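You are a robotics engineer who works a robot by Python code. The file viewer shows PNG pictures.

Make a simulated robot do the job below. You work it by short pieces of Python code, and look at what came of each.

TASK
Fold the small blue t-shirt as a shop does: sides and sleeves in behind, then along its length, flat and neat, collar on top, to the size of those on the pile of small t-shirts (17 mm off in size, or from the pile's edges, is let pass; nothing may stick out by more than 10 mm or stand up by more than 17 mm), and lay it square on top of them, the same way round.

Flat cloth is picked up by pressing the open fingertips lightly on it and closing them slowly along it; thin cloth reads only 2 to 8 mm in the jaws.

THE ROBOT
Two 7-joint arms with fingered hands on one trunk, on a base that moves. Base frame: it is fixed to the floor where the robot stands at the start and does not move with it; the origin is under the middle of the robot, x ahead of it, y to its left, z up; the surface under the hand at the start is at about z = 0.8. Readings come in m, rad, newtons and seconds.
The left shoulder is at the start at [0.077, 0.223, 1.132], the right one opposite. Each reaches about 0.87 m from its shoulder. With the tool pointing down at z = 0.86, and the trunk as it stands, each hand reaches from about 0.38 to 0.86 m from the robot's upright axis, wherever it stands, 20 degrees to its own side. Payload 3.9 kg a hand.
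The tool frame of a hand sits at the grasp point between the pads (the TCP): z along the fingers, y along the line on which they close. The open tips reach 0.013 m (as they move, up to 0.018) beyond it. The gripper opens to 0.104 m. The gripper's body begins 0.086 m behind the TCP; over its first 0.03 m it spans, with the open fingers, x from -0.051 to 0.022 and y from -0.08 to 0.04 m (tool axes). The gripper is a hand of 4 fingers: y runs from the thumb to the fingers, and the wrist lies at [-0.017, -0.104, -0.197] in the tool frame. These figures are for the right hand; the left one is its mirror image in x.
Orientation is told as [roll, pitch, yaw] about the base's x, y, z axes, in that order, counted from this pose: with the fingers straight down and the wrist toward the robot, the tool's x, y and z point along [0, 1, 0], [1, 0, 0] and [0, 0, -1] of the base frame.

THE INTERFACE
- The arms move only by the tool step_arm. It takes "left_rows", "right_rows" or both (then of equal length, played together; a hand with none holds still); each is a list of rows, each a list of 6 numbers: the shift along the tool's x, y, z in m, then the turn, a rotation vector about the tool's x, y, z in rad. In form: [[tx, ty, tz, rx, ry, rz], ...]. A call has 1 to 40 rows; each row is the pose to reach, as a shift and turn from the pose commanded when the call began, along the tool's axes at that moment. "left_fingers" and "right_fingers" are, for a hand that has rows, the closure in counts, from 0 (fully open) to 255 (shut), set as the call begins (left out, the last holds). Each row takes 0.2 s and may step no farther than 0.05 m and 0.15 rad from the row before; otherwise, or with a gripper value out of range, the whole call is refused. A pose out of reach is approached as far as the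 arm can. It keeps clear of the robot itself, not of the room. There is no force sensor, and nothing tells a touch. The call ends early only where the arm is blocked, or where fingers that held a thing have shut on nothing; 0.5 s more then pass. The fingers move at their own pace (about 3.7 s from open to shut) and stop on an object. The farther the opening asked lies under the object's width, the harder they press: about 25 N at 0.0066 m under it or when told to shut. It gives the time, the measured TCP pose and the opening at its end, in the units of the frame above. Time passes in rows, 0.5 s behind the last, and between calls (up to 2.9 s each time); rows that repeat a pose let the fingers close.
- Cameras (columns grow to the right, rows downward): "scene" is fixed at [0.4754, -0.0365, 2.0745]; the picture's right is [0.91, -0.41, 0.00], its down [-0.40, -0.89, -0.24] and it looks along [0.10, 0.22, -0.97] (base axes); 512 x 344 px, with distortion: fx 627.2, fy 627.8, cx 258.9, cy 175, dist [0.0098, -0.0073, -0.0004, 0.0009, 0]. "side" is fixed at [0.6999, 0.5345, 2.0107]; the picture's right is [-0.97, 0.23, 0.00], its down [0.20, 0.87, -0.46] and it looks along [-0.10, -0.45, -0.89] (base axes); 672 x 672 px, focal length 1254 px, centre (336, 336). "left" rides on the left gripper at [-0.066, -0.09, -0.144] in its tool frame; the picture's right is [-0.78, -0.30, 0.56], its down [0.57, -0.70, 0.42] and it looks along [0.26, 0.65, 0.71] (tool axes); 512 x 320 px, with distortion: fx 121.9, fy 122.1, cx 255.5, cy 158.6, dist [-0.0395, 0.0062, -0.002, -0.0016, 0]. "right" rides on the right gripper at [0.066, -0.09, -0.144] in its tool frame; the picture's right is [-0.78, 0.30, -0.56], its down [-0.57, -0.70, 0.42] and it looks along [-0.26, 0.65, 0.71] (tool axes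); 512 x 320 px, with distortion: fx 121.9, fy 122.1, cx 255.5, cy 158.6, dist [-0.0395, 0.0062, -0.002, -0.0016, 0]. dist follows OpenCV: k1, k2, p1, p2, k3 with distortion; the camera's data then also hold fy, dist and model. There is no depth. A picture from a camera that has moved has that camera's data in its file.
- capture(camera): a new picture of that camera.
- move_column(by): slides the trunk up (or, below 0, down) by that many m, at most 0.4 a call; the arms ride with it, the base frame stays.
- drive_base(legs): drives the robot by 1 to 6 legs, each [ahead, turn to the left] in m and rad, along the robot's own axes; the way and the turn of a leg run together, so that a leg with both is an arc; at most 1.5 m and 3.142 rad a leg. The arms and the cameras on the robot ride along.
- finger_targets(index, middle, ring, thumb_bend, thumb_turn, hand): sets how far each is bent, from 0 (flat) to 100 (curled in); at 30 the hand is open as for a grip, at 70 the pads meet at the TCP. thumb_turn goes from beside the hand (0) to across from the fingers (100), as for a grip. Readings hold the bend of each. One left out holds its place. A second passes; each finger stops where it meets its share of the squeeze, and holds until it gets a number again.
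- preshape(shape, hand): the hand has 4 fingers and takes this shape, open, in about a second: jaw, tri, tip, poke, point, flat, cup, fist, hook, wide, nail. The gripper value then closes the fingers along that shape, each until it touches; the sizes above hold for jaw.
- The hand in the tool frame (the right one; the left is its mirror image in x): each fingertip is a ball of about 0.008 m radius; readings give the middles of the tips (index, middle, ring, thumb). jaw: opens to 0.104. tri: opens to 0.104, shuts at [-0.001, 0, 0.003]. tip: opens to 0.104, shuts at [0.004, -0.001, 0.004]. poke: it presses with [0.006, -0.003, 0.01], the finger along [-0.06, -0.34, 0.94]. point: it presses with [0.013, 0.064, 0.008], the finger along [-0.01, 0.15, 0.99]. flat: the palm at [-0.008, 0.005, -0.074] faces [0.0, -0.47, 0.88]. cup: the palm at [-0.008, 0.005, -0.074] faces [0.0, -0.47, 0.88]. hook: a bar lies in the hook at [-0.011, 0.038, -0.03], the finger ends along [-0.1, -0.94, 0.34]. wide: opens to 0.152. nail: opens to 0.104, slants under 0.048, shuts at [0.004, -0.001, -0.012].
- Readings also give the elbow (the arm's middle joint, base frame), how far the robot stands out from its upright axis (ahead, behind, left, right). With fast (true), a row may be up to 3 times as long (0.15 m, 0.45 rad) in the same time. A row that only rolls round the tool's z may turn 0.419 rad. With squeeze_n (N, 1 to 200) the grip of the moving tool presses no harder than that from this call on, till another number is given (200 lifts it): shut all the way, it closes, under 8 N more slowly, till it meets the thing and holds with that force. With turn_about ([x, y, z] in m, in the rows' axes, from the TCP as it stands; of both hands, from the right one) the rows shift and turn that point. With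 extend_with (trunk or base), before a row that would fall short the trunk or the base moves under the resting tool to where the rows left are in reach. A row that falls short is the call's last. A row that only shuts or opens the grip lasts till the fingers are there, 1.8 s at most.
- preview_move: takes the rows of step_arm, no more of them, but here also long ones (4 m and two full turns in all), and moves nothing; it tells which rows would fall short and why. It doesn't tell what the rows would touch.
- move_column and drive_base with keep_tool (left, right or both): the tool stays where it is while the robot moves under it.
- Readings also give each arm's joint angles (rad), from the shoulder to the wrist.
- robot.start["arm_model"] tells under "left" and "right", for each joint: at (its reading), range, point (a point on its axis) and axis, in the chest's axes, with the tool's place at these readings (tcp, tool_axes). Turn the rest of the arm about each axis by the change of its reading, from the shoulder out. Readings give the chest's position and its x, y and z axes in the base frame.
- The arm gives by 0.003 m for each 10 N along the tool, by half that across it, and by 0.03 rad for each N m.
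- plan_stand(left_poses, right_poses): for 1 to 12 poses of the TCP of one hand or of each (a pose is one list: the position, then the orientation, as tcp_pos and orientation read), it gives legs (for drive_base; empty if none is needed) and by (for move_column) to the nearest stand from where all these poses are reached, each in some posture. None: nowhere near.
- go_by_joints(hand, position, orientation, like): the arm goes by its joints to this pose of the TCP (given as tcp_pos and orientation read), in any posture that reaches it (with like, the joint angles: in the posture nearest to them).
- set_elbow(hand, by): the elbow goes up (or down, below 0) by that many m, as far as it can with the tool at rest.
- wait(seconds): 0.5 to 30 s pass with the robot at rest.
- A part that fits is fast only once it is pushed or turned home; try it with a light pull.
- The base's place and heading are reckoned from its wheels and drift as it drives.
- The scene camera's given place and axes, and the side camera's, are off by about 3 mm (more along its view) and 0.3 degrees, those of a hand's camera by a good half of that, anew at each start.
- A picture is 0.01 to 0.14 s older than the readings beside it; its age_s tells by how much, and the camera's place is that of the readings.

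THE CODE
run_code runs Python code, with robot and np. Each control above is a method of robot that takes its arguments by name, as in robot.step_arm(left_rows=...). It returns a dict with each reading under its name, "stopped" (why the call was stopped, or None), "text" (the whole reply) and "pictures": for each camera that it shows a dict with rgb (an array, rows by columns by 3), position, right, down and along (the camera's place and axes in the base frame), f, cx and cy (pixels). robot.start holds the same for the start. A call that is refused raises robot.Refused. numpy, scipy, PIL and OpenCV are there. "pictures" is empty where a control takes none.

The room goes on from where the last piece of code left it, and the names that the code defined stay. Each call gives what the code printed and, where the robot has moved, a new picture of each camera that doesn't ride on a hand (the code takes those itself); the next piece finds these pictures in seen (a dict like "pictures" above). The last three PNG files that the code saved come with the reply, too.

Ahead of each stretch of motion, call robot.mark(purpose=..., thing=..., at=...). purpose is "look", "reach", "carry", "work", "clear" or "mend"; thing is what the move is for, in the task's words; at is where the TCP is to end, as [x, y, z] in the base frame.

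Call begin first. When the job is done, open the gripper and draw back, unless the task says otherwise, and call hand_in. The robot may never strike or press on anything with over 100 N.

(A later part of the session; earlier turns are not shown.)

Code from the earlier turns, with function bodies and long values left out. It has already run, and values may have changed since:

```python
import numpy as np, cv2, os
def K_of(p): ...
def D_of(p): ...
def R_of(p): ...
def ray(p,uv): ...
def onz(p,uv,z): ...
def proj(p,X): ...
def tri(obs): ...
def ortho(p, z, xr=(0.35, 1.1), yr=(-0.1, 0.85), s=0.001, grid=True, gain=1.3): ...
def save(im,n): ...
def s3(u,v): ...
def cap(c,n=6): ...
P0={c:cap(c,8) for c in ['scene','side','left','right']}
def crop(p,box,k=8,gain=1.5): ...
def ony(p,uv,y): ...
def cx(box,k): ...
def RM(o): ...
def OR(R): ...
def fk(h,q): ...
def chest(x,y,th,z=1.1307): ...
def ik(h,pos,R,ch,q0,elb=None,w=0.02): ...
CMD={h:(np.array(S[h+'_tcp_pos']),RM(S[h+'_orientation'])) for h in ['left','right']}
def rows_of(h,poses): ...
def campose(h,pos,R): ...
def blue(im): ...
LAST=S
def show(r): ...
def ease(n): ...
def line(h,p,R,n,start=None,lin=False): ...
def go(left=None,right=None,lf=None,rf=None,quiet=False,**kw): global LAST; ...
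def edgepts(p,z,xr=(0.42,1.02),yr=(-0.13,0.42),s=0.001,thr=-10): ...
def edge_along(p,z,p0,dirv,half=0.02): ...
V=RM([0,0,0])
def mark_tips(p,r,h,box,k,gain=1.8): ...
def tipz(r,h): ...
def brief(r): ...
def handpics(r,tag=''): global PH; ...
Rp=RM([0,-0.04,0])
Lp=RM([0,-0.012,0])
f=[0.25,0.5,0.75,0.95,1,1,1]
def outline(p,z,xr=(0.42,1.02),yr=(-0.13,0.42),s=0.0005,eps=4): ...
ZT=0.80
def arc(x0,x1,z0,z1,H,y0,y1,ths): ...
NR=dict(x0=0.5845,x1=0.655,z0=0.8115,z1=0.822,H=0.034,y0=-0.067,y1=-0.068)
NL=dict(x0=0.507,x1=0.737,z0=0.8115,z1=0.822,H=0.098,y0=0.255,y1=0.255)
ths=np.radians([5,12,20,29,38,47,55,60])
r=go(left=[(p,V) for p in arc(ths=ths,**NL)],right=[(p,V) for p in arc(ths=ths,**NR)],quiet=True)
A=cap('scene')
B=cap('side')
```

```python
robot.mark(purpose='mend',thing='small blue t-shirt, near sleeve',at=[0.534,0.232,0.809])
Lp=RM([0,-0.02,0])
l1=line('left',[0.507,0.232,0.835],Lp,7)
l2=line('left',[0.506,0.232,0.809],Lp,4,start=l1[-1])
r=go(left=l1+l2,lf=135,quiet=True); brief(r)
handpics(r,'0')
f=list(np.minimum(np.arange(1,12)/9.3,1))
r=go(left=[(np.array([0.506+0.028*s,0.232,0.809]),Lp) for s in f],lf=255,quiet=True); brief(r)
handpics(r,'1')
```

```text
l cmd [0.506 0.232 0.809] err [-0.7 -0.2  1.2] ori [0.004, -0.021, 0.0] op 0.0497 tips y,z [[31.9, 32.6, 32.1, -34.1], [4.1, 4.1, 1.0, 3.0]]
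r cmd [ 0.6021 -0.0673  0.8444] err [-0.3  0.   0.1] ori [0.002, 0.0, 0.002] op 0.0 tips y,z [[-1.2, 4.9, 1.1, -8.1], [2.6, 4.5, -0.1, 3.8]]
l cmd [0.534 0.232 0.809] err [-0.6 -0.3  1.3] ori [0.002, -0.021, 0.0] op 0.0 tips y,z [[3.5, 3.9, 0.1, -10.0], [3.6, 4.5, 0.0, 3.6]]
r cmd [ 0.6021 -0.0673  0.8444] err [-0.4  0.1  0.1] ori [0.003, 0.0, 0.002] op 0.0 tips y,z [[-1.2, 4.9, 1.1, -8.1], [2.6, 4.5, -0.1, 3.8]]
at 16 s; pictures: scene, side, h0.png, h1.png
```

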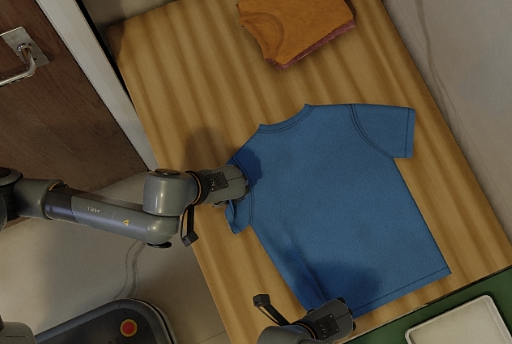

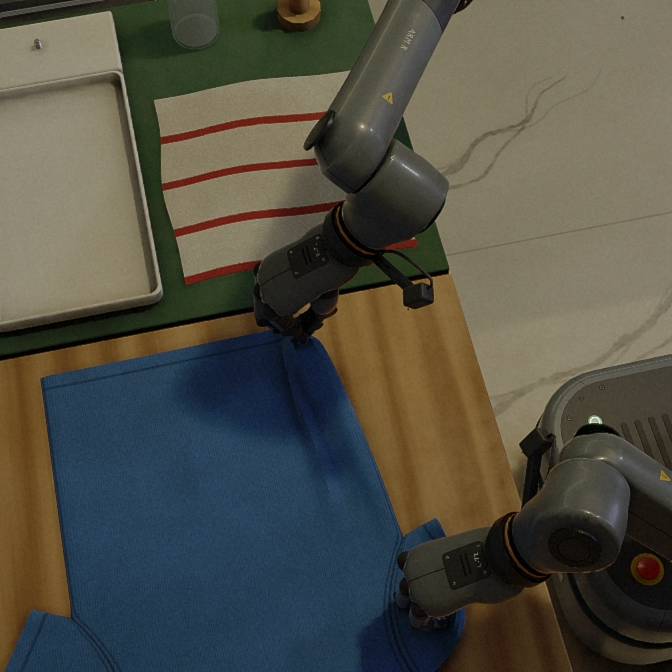

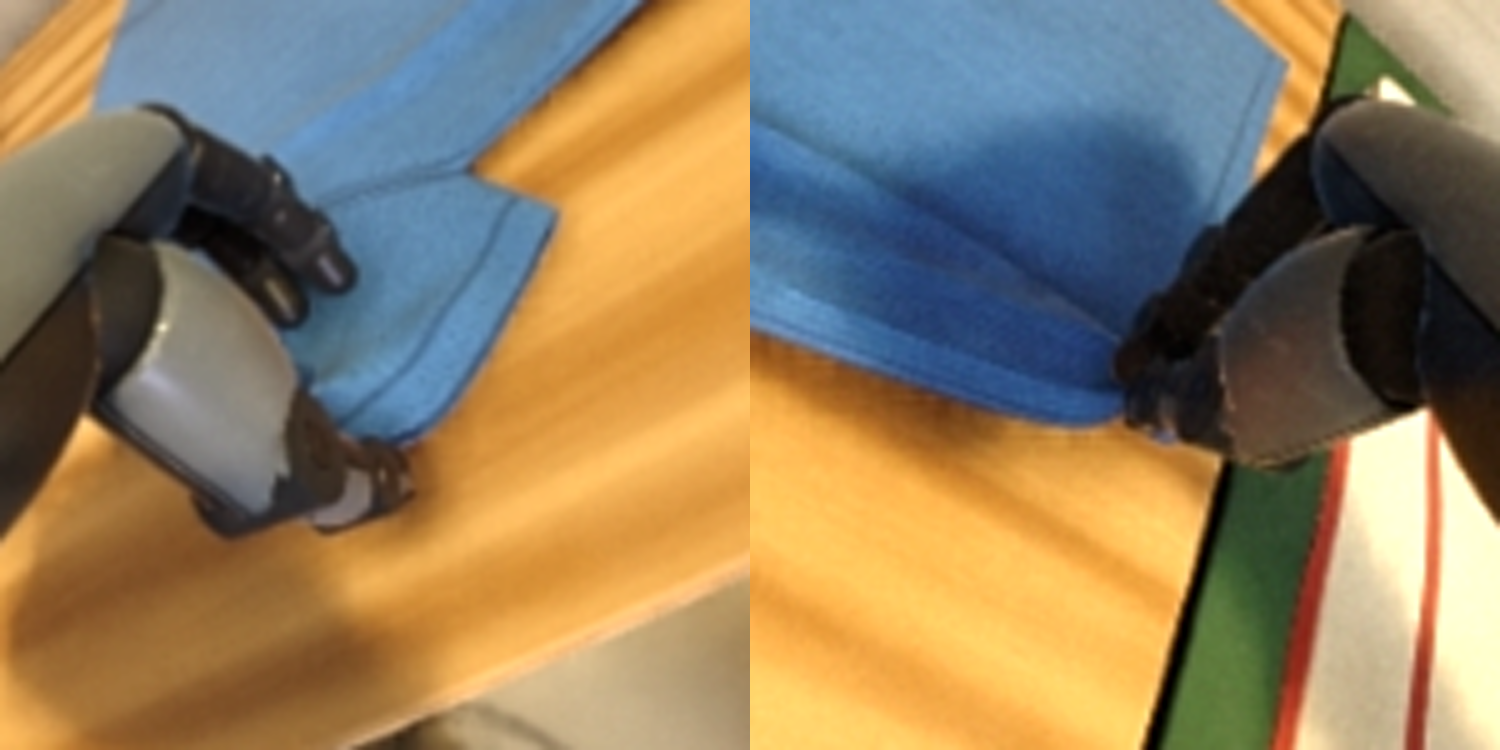

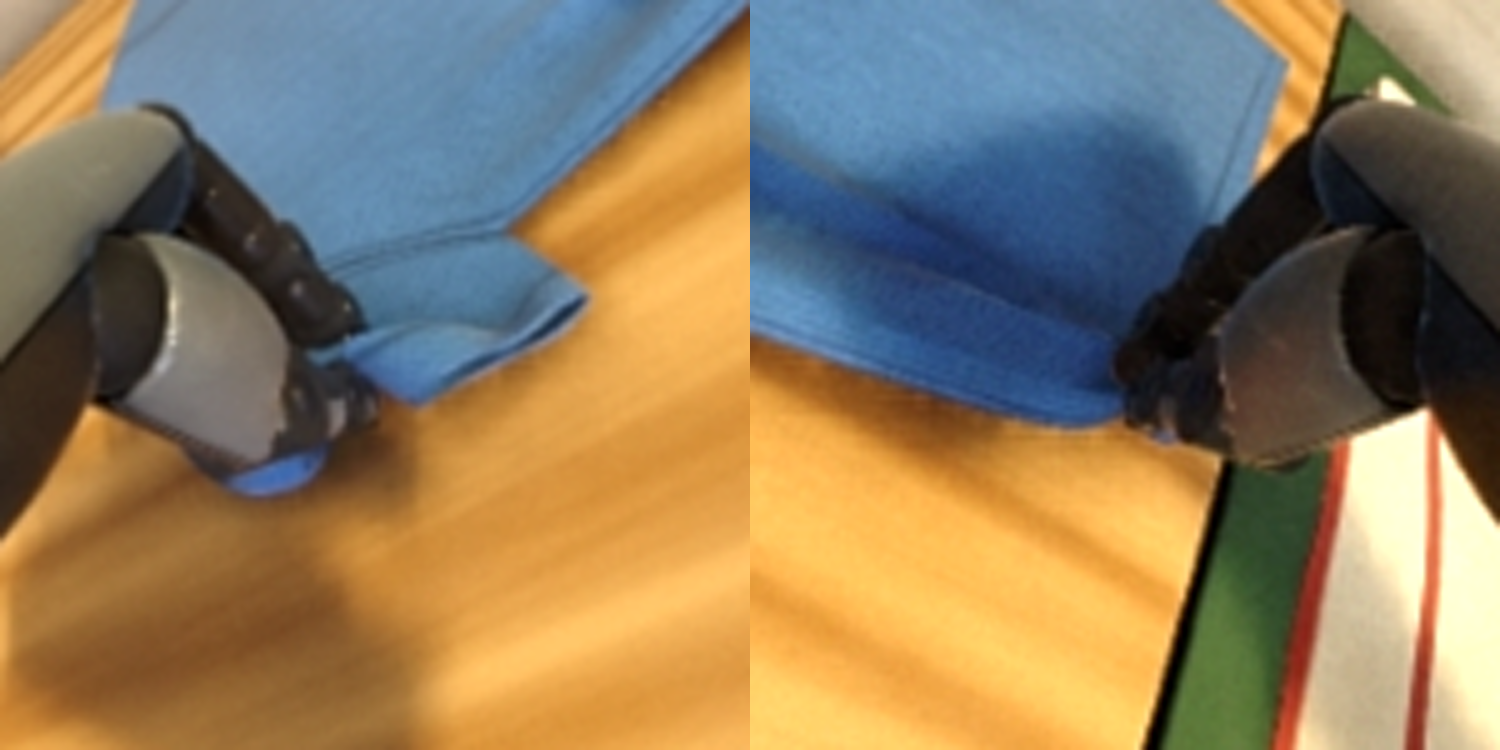

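```python
robot.mark(purpose='work',thing='small blue t-shirt, near side and sleeve',at=[0.707,0.234,0.824])
NL=dict(x0=0.534,x1=0.707,z0=0.8115,z1=0.824,H=0.082,y0=0.232,y1=0.236)
ths=np.radians([6,14,24,35,46,57,66,72])
r=go(left=[(p,V) for p in arc(ths=ths,**NL)],quiet=True); brief(r)
handpics(r)
save(crop(PH['left'],(0,0,512,320),3,1.8),'c3.png')
save(crop(PH['right'],(0,0,512,320),3,1.8),'c2.png')
```

```text
l cmd [0.5938 0.2336 0.8945] err [ 0.1 -0.2 -0.1] ori [-0.002, 0.0, 0.003] op 0.0 tips y,z [[3.5, 3.9, 0.1, -10.0], [3.6, 4.5, 0.0, 3.6]]
r cmd [ 0.6021 -0.0673  0.8444] err [ 0.2  0.1 -0.4] ori [0.002, 0.0, 0.002] op 0.0 tips y,z [[-1.2, 4.9, 1.1, -8.1], [2.6, 4.5, -0.1, 3.8]]
at 19 s; pictures: scene, side, h.png, c3.png, c2.png
```

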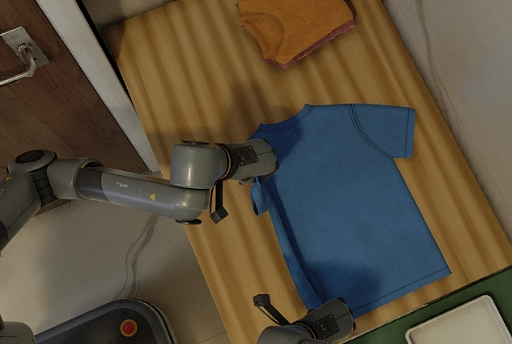

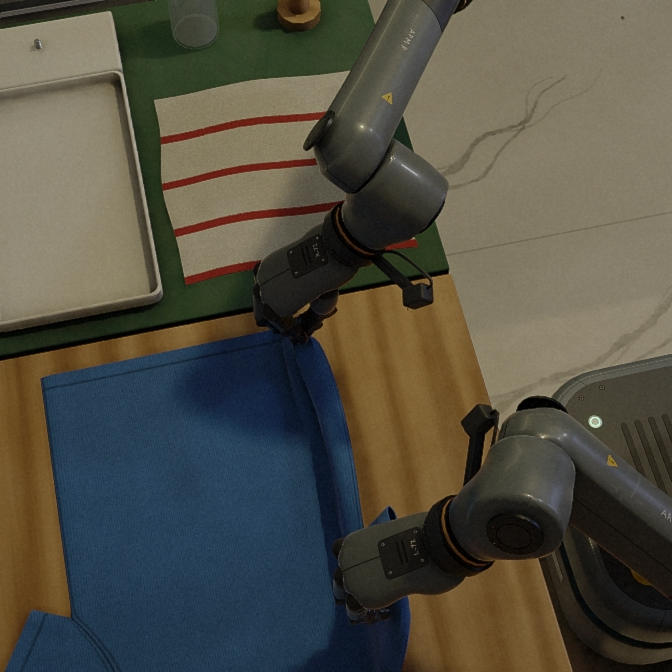

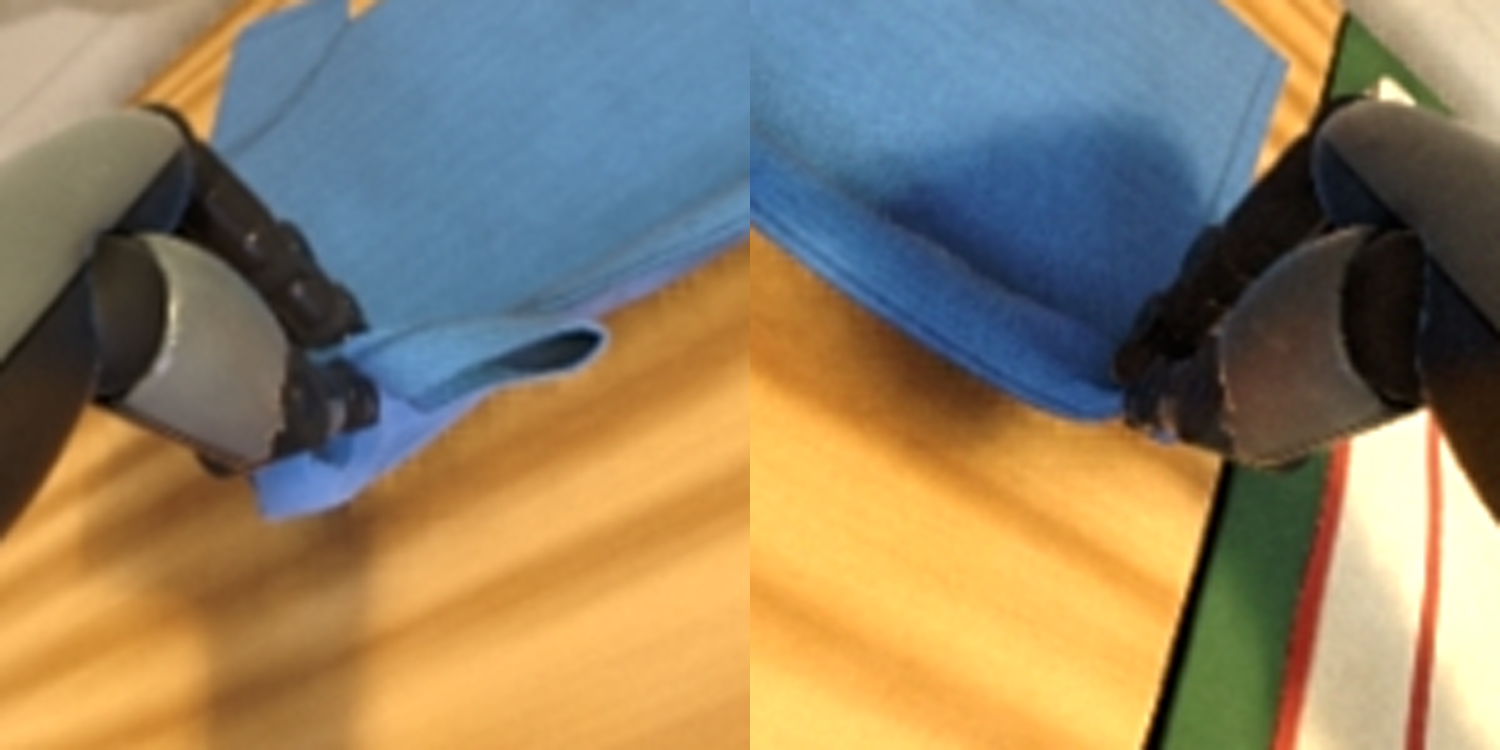

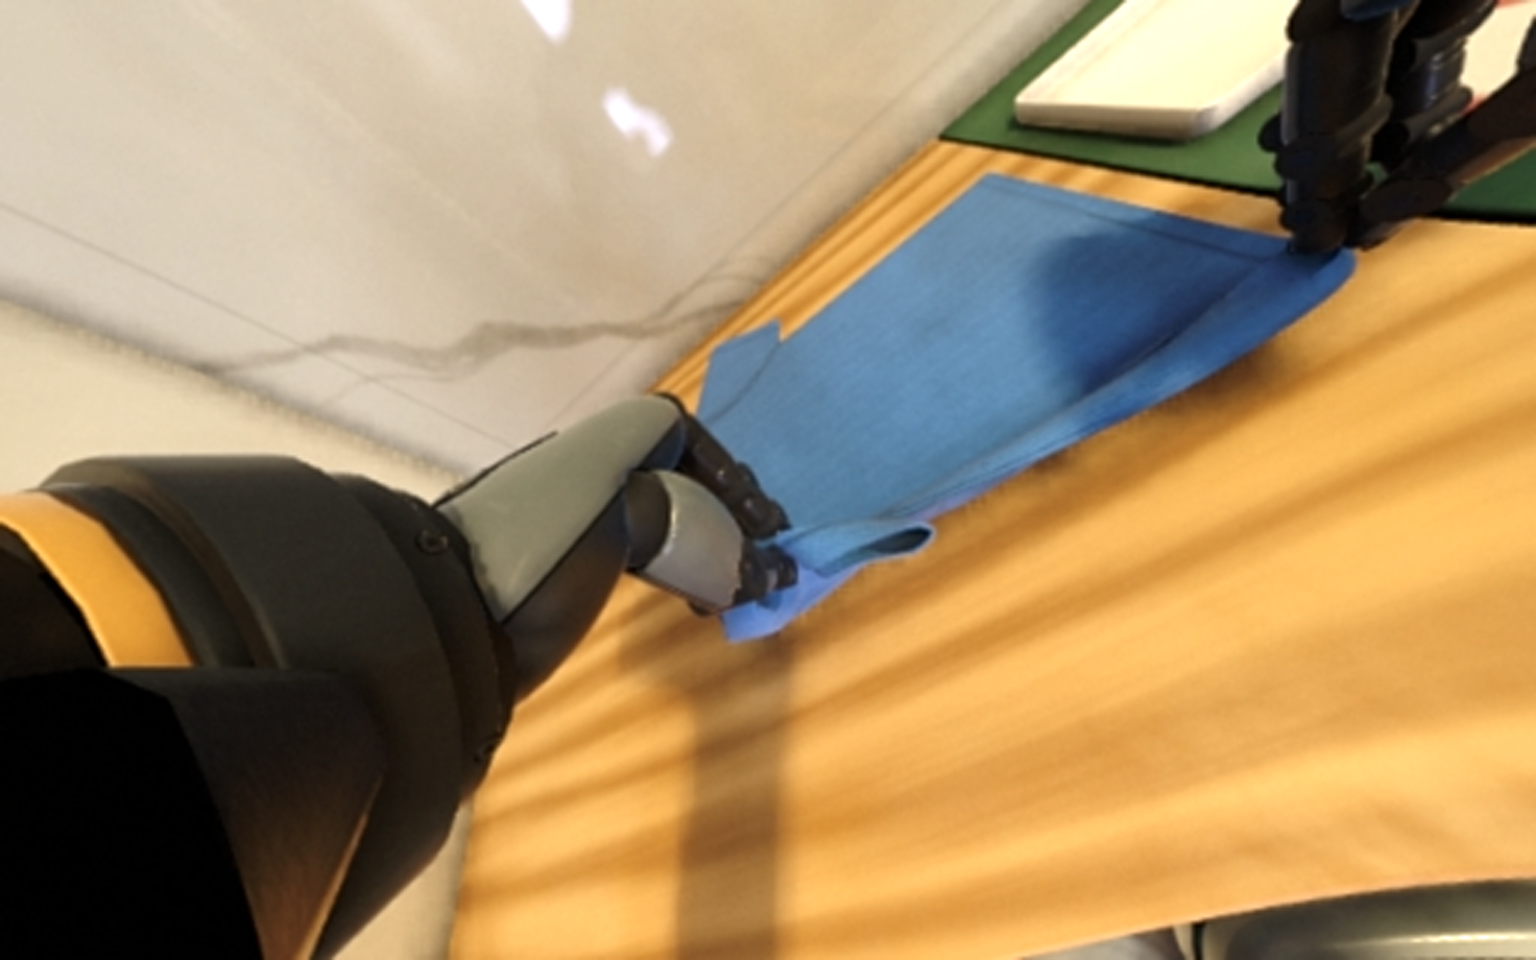

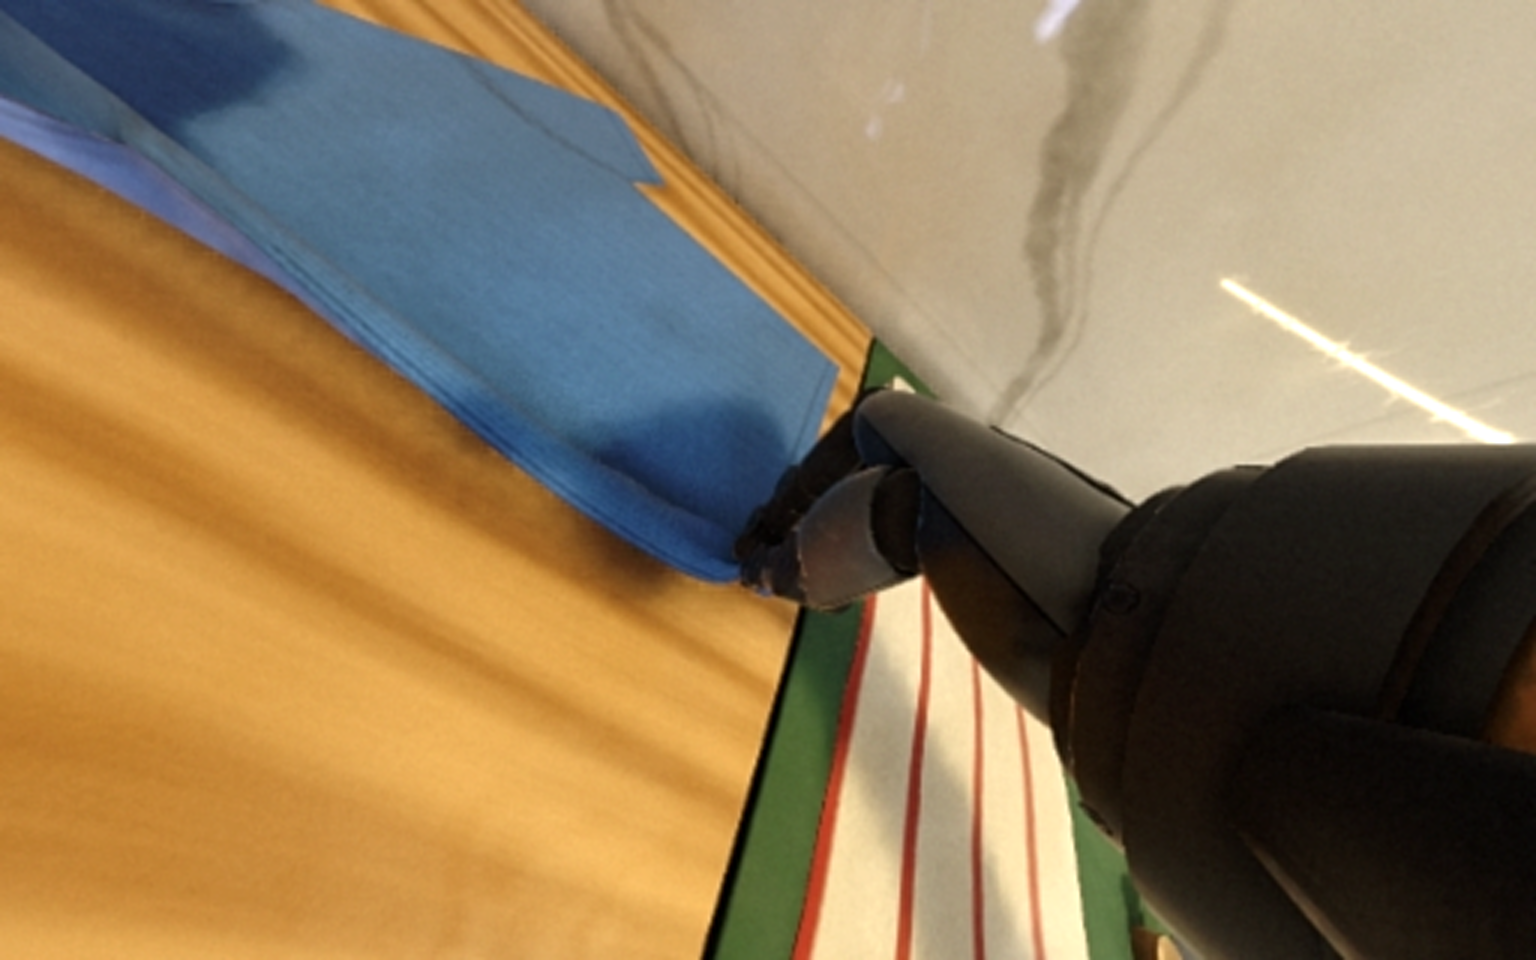

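```python
n=9
thl=np.radians(np.linspace(72,155,n+1)[1:]); thr=np.radians(np.linspace(60,155,n+1)[1:])
s=np.arange(1,n+1)/n
r=go(left=[(p,RM([0,0.28*k,0])) for p,k in zip(arc(ths=thl,**NL),s)],right=[(p,RM([0,0.35*k,0])) for p,k in zip(arc(ths=thr,**NR),s)],quiet=True); brief(r); show(r)
handpics(r)
A=cap('scene'); B=cap('side')
save(ortho(A,0.803,xr=(0.5,1.0),yr=(-0.13,0.42),s=0.0005,gain=1.6),'c2.png')
save(np.vstack([crop(PH['left'],(150,0,512,240),3,1.8),crop(PH['right'],(0,0,362,240),3,1.8)]),'c3.png')
```

```text
l cmd [0.6989 0.2354 0.8569] err [ 0.  -0.8 -0.5] ori [0.004, 0.279, -0.004] op 0.0 tips y,z [[3.5, 3.9, 0.1, -10.0], [3.6, 4.5, 0.0, 3.6]]
r cmd [ 0.6517 -0.0679  0.8349] err [-0.1  0.1 -0.2] ori [0.0, 0.349, 0.002] op 0.0 tips y,z [[-2.6, 4.9, 1.1, -8.4], [2.7, 4.5, -0.1, 3.5]]
left tcp [0.6989 0.2346 0.8564] err mm [ 0.  -0.8 -0.5] ori [0.004, 0.279, -0.004] open 0.0 bend [70.0, 71.0, 72.0, 70.0, 100.0] elbow [0.3181, 0.322, 0.995]
right tcp [ 0.6516 -0.0678  0.8347] err mm [-0.1  0.1 -0.2] ori [0.0, 0.349, 0.002] open 0.0 bend [71.0, 71.0, 72.0, 70.0, 100.0] elbow [0.357, -0.304, 1.0671]
stopped None t 21.1 chest [0.0003, -0.0001, 1.1305] out [0.76, 0.24, 0.4, 0.38]
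at 26 s; pictures: scene, side, h.png, c2.png, c3.png
```

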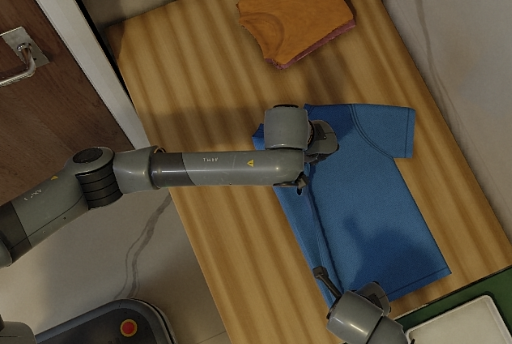

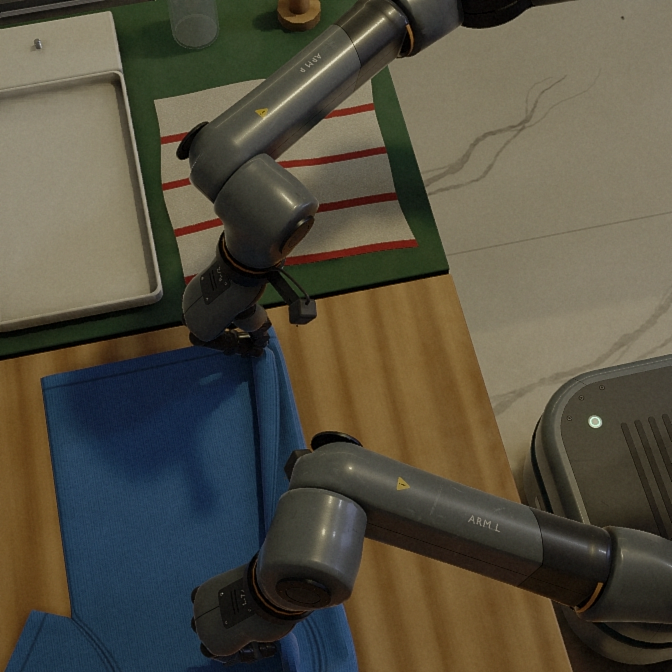

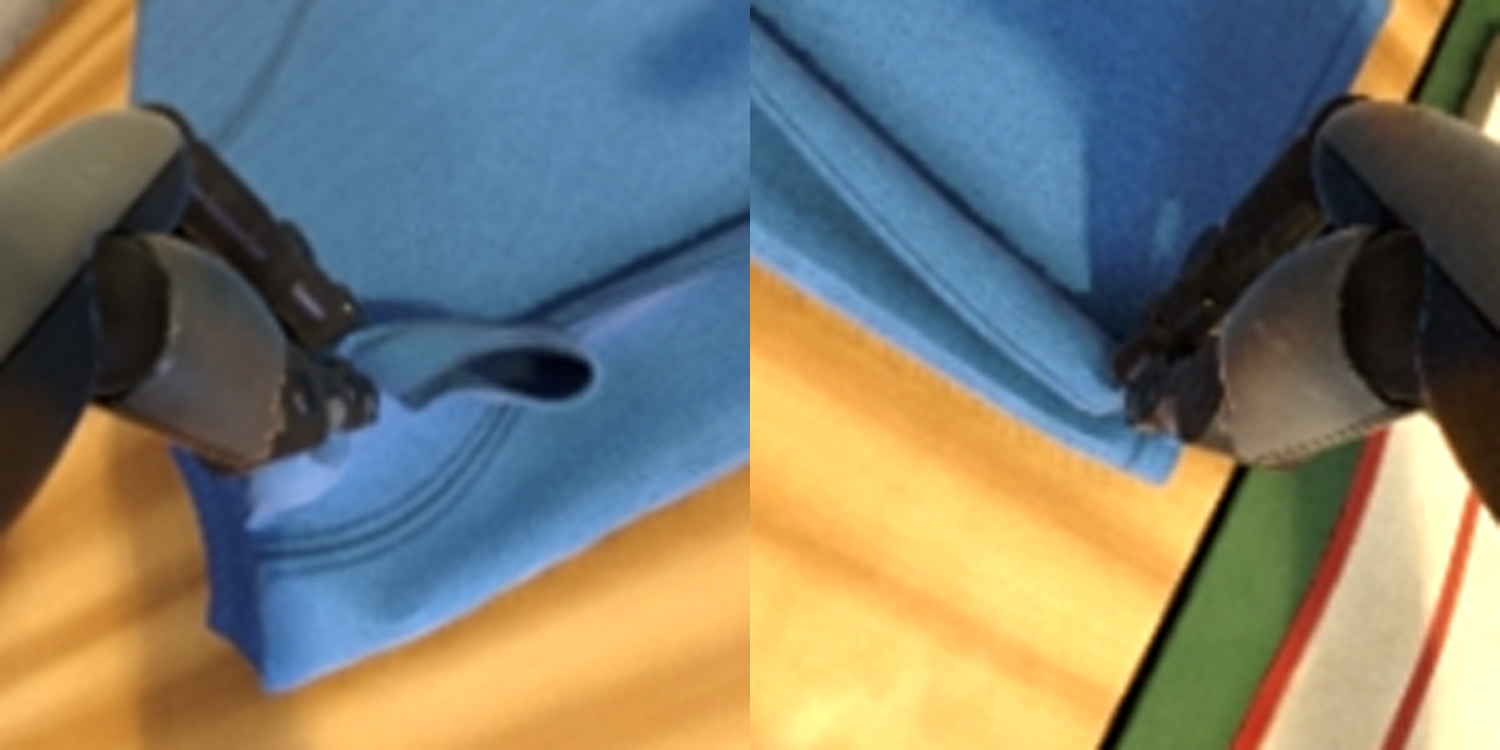

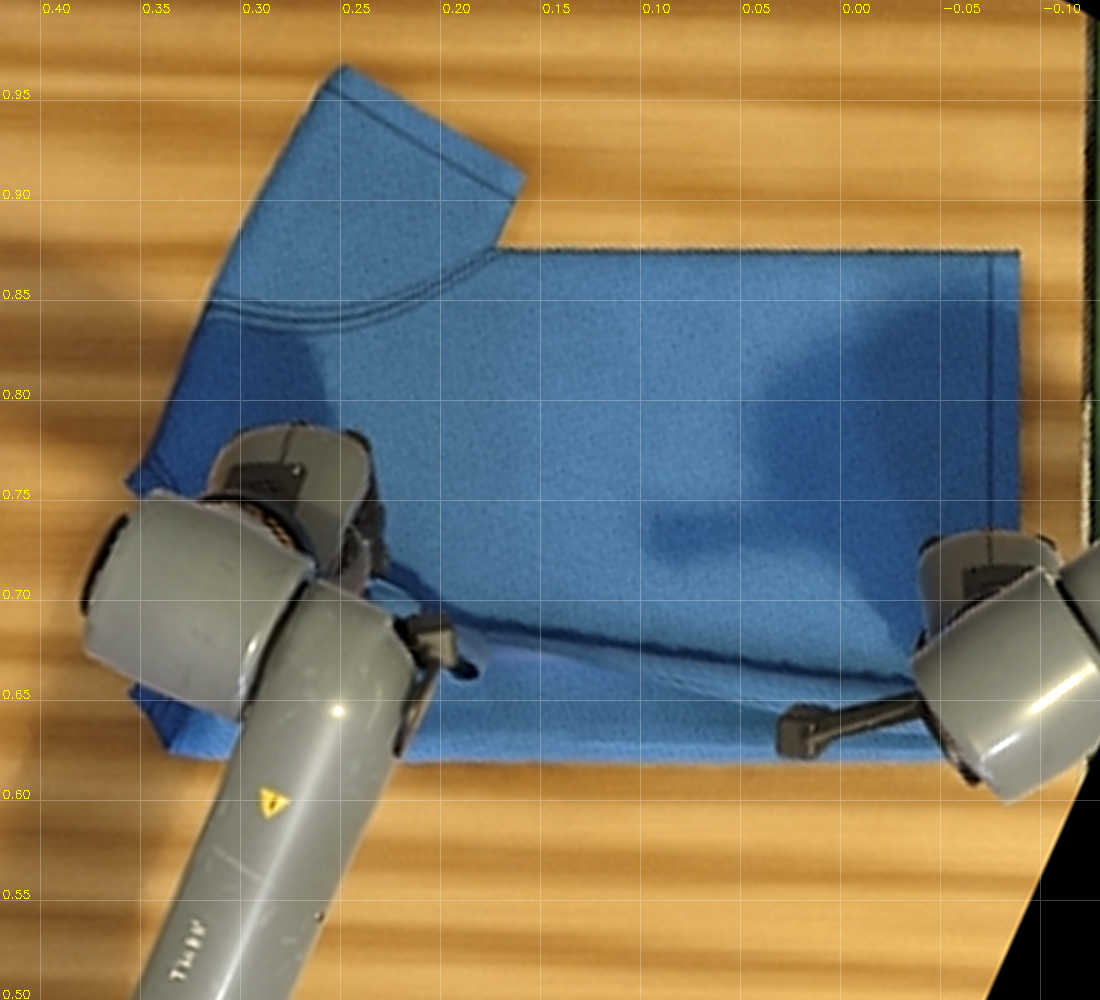

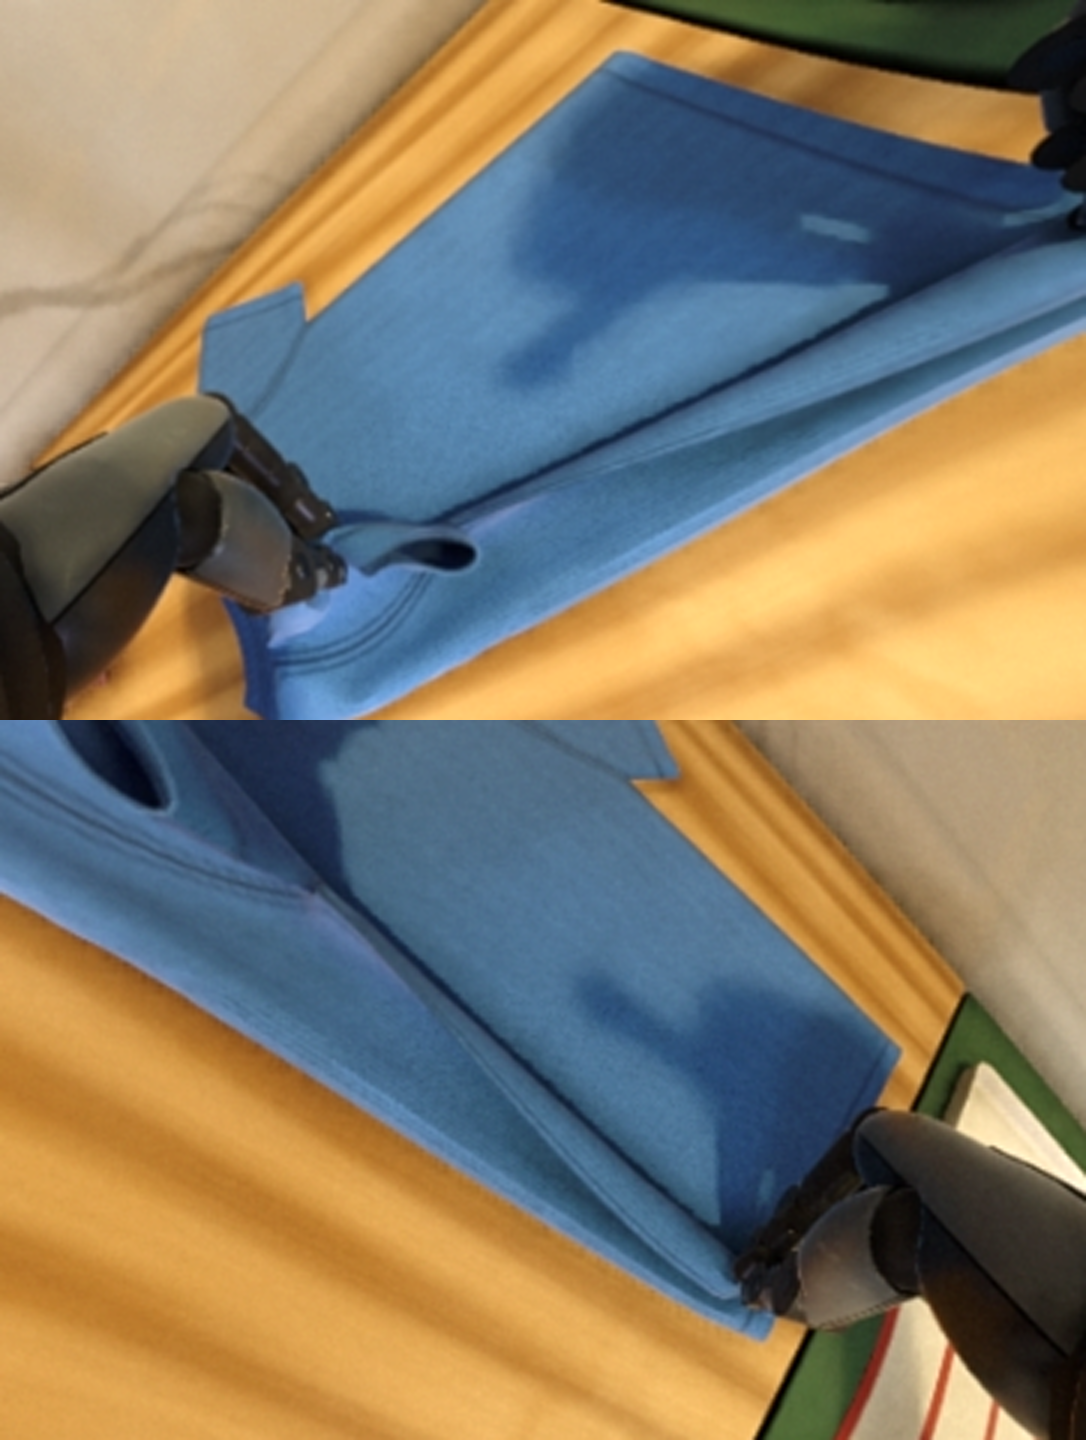

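```python
r=go(left=line('left',[0.713,0.236,0.826],RM([0,0.28,0]),4),right=line('right',[0.657,-0.068,0.824],RM([0,0.35,0]),4),quiet=True); brief(r)
r=go(left=line('left',[0.729,0.236,0.825],RM([0,0,0]),7,lin=True),right=line('right',[0.673,-0.068,0.823],RM([0,0,0]),7,lin=True),lf=165,rf=165,quiet=True); brief(r)
handpics(r)
A=cap('scene'); B=cap('side')
save(ortho(A,0.803,xr=(0.5,1.0),yr=(-0.13,0.42),s=0.0005,gain=1.6),'c2.png')
save(np.vstack([crop(PH['left'],(150,0,512,240),3,1.8),crop(PH['right'],(0,0,362,240),3,1.8)]),'c3.png')
```

```text
l cmd [0.713 0.236 0.826] err [-0.5 -0.2 -0.7] ori [0.004, 0.279, -0.004] op 0.0 tips y,z [[3.5, 3.9, 0.1, -10.3], [3.6, 4.5, 0.0, 3.3]]
r cmd [ 0.657 -0.068  0.824] err [0.3 0.5 0.1] ori [-0.002, 0.347, 0.002] op 0.0 tips y,z [[-2.6, 4.9, 1.1, -8.4], [2.7, 4.5, -0.1, 3.5]]
l cmd [0.729 0.236 0.825] err [-0.5 -0.7 -0.1] ori [0.0, -0.004, -0.004] op 0.0378 tips y,z [[25.9, 26.2, 26.5, -26.4], [4.0, 3.4, 0.3, 3.5]]
r cmd [ 0.673 -0.068  0.823] err [0.3 0.2 0.1] ori [-0.002, 0.003, -0.005] op 0.0356 tips y,z [[25.2, 25.6, 25.6, -28.4], [4.1, 4.1, -0.3, 3.4]]
at 33 s; pictures: scene, side, h.png, c2.png, c3.png
```

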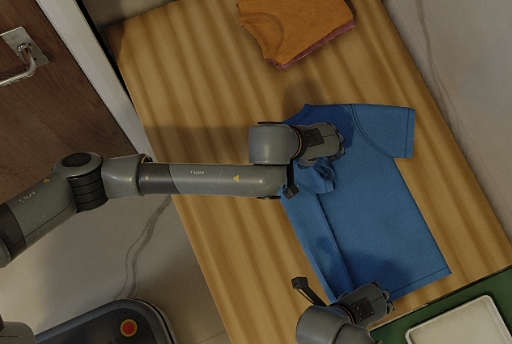

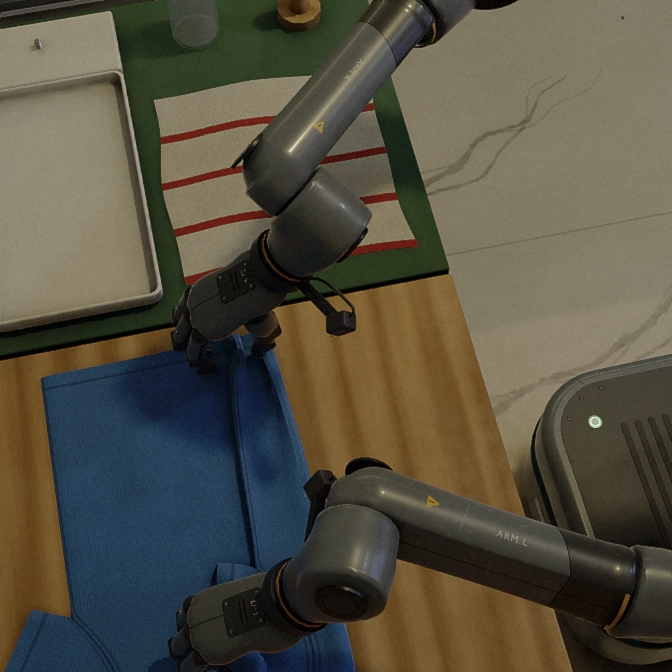

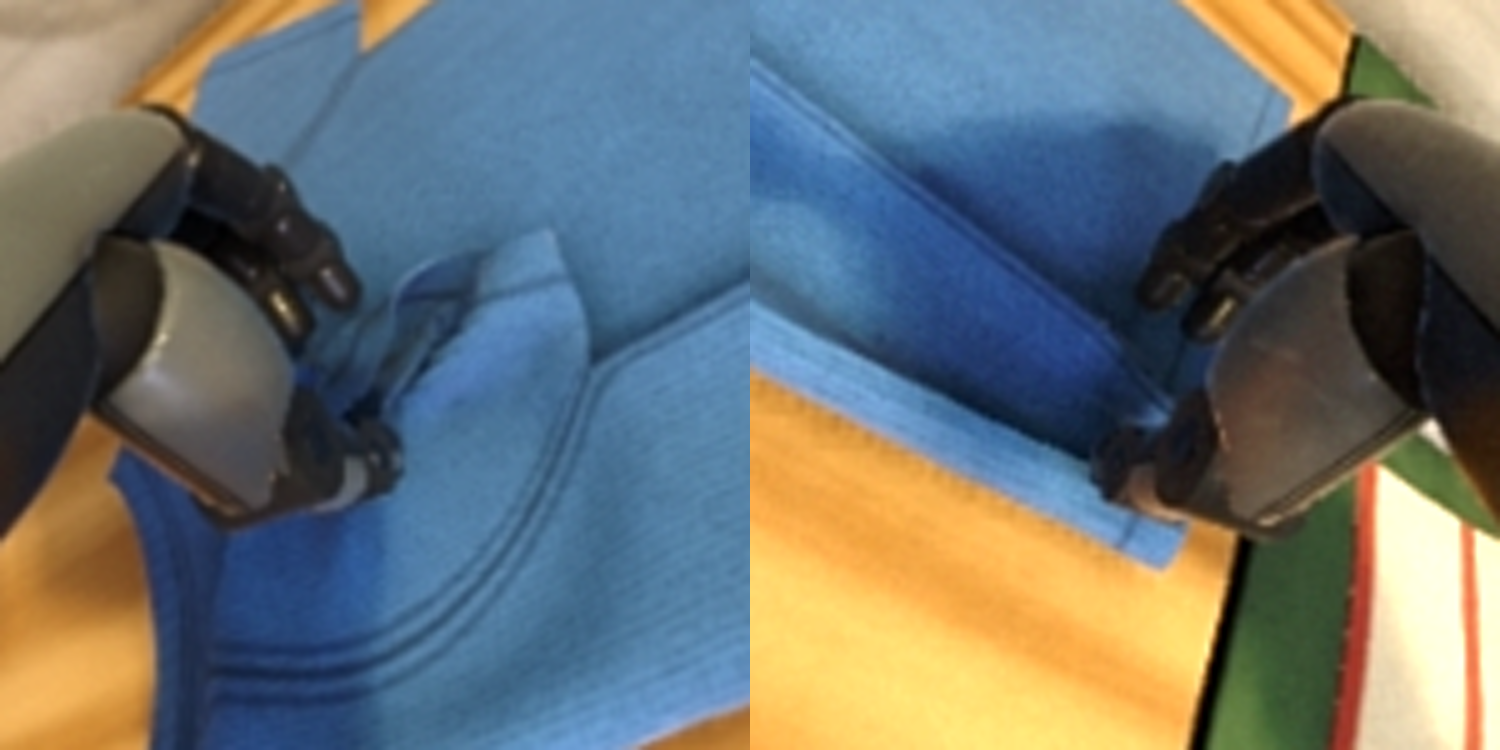

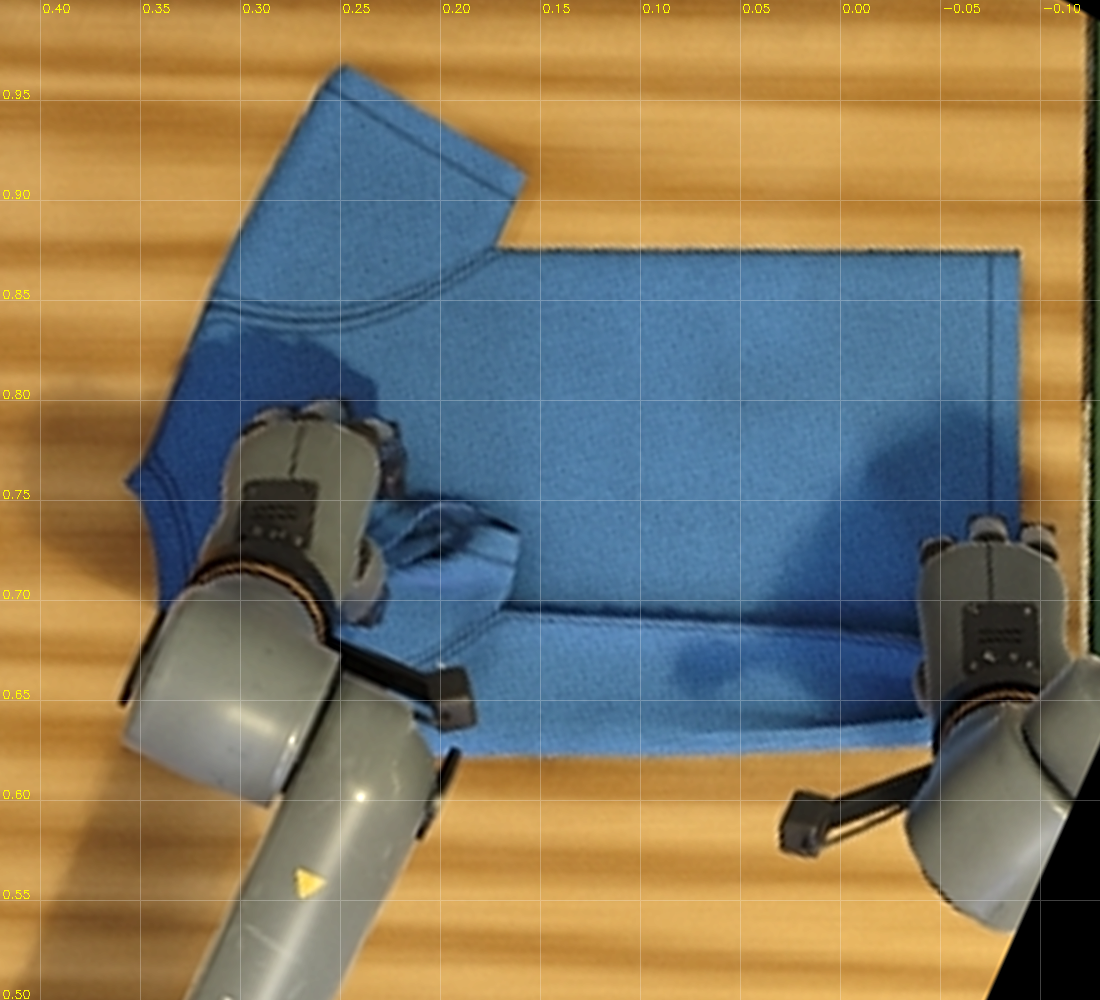

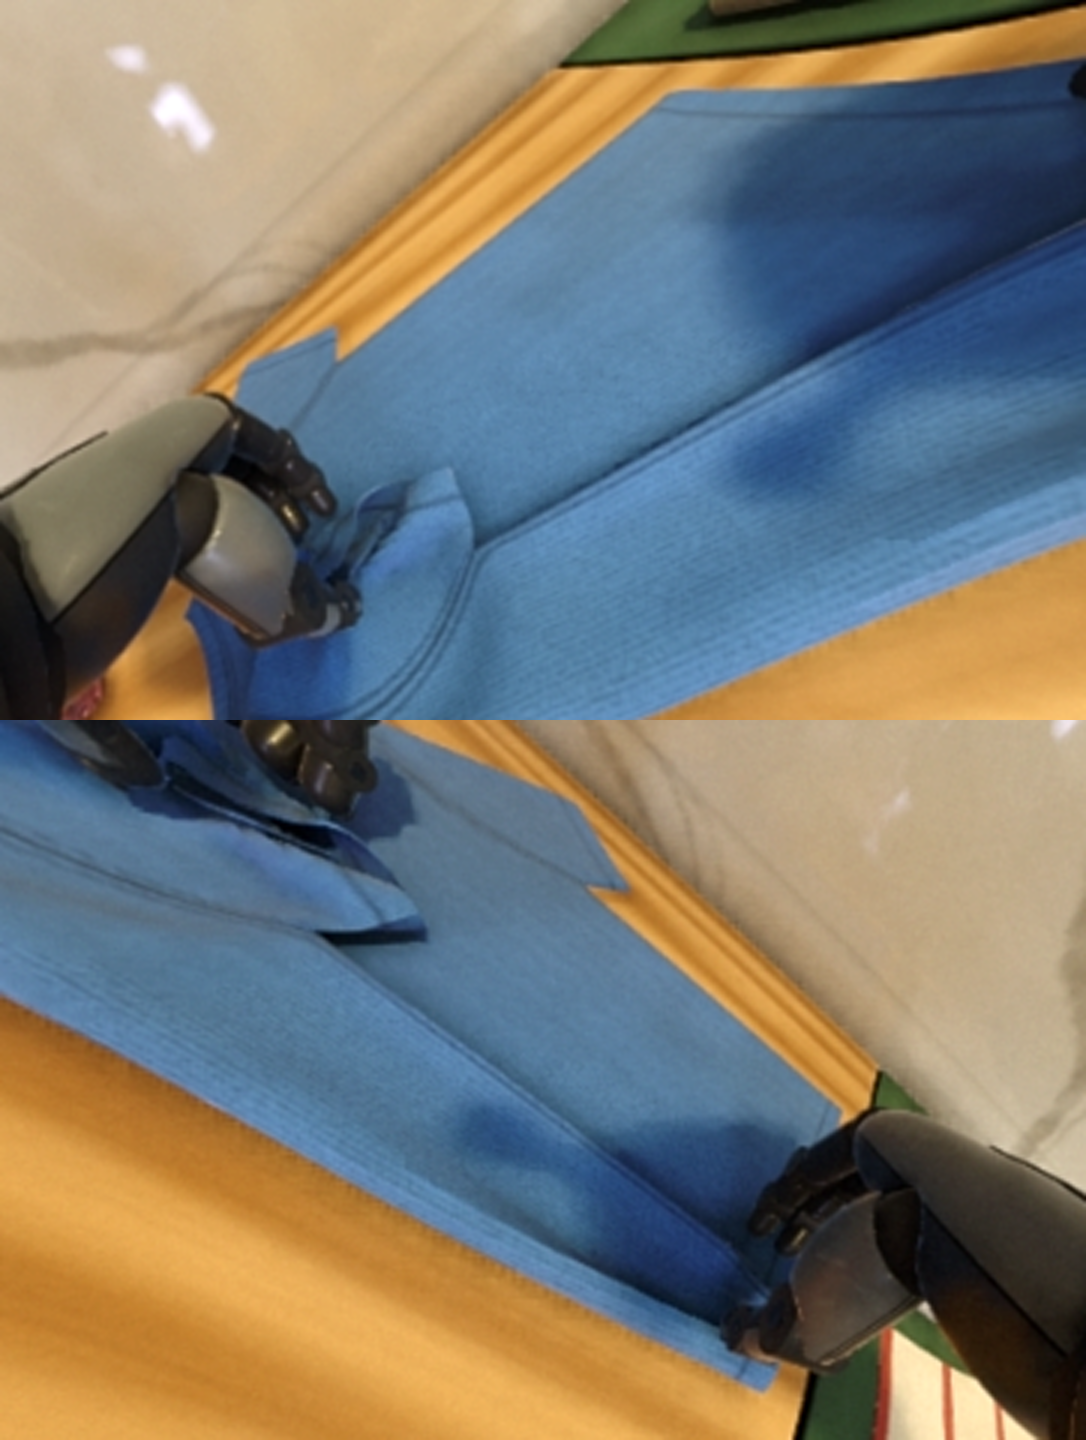

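```python
save(crop(B,(160,290,330,420),7,2.8),'c1.png')
robot.mark(purpose='clear',thing='small blue t-shirt, near side and sleeve',at=[0.79,0.236,0.89])
def path(h,wps,ns):
    out=[];st=CMD[h]
    for (p,R),n in zip(wps,ns):
        out+=line(h,p,R,n,start=st,lin=True); st=out[-1]
    return out
Lt=RM([0,-0.15,0])
r=go(left=path('left',[([0.752,0.236,0.829],Lt),([0.785,0.236,0.831],Lt),([0.80,0.236,0.85],Lt),([0.80,0.236,0.89],Lt)],[3,4,2,2]),
     right=path('right',[([0.674,-0.068,0.835],V),([0.69,-0.068,0.86],V),([0.72,-0.068,0.885],V),([0.74,-0.068,0.89],V)],[3,4,2,2]),quiet=True); brief(r); show(r)
handpics(r)
A=cap('scene'); B=cap('side')
save(np.vstack([crop(PH['left'],(150,60,512,300),3,1.8),crop(PH['right'],(0,60,362,300),3,1.8)]),'c3.png')
save(ortho(A,0.803,xr=(0.5,1.0),yr=(-0.13,0.42),s=0.0005,gain=1.6),'c2.png')
```

```text
l cmd [0.8   0.236 0.89 ] err [-0.5 -0.1 -0.5] ori [0.002, -0.148, -0.003] op 0.0378 tips y,z [[25.9, 26.2, 26.5, -26.4], [4.0, 3.4, 0.3, 3.5]]
r cmd [ 0.74  -0.068  0.89 ] err [-0.4  0.1 -0.1] ori [-0.002, 0.005, -0.005] op 0.0356 tips y,z [[25.2, 25.6, 25.6, -28.4], [4.1, 4.1, -0.3, 3.4]]
left tcp [0.7995 0.2359 0.8895] err mm [-0.5 -0.1 -0.5] ori [0.002, -0.148, -0.003] open 0.0378 bend [56.0, 56.0, 56.0, 55.0, 100.0] elbow [0.3279, 0.3099, 1.0027]
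right tcp [ 0.7396 -0.0679  0.8899] err mm [-0.4  0.1 -0.1] ori [-0.002, 0.005, -0.005] open 0.0356 bend [56.0, 56.0, 56.0, 56.0, 100.0] elbow [0.3651, -0.2951, 1.0899]
stopped None t 35.2 chest [0.0003, 0.0, 1.1301] out [0.86, 0.24, 0.39, 0.37]
at 35 s; pictures: scene, side, h.png, c3.png, c2.png
```

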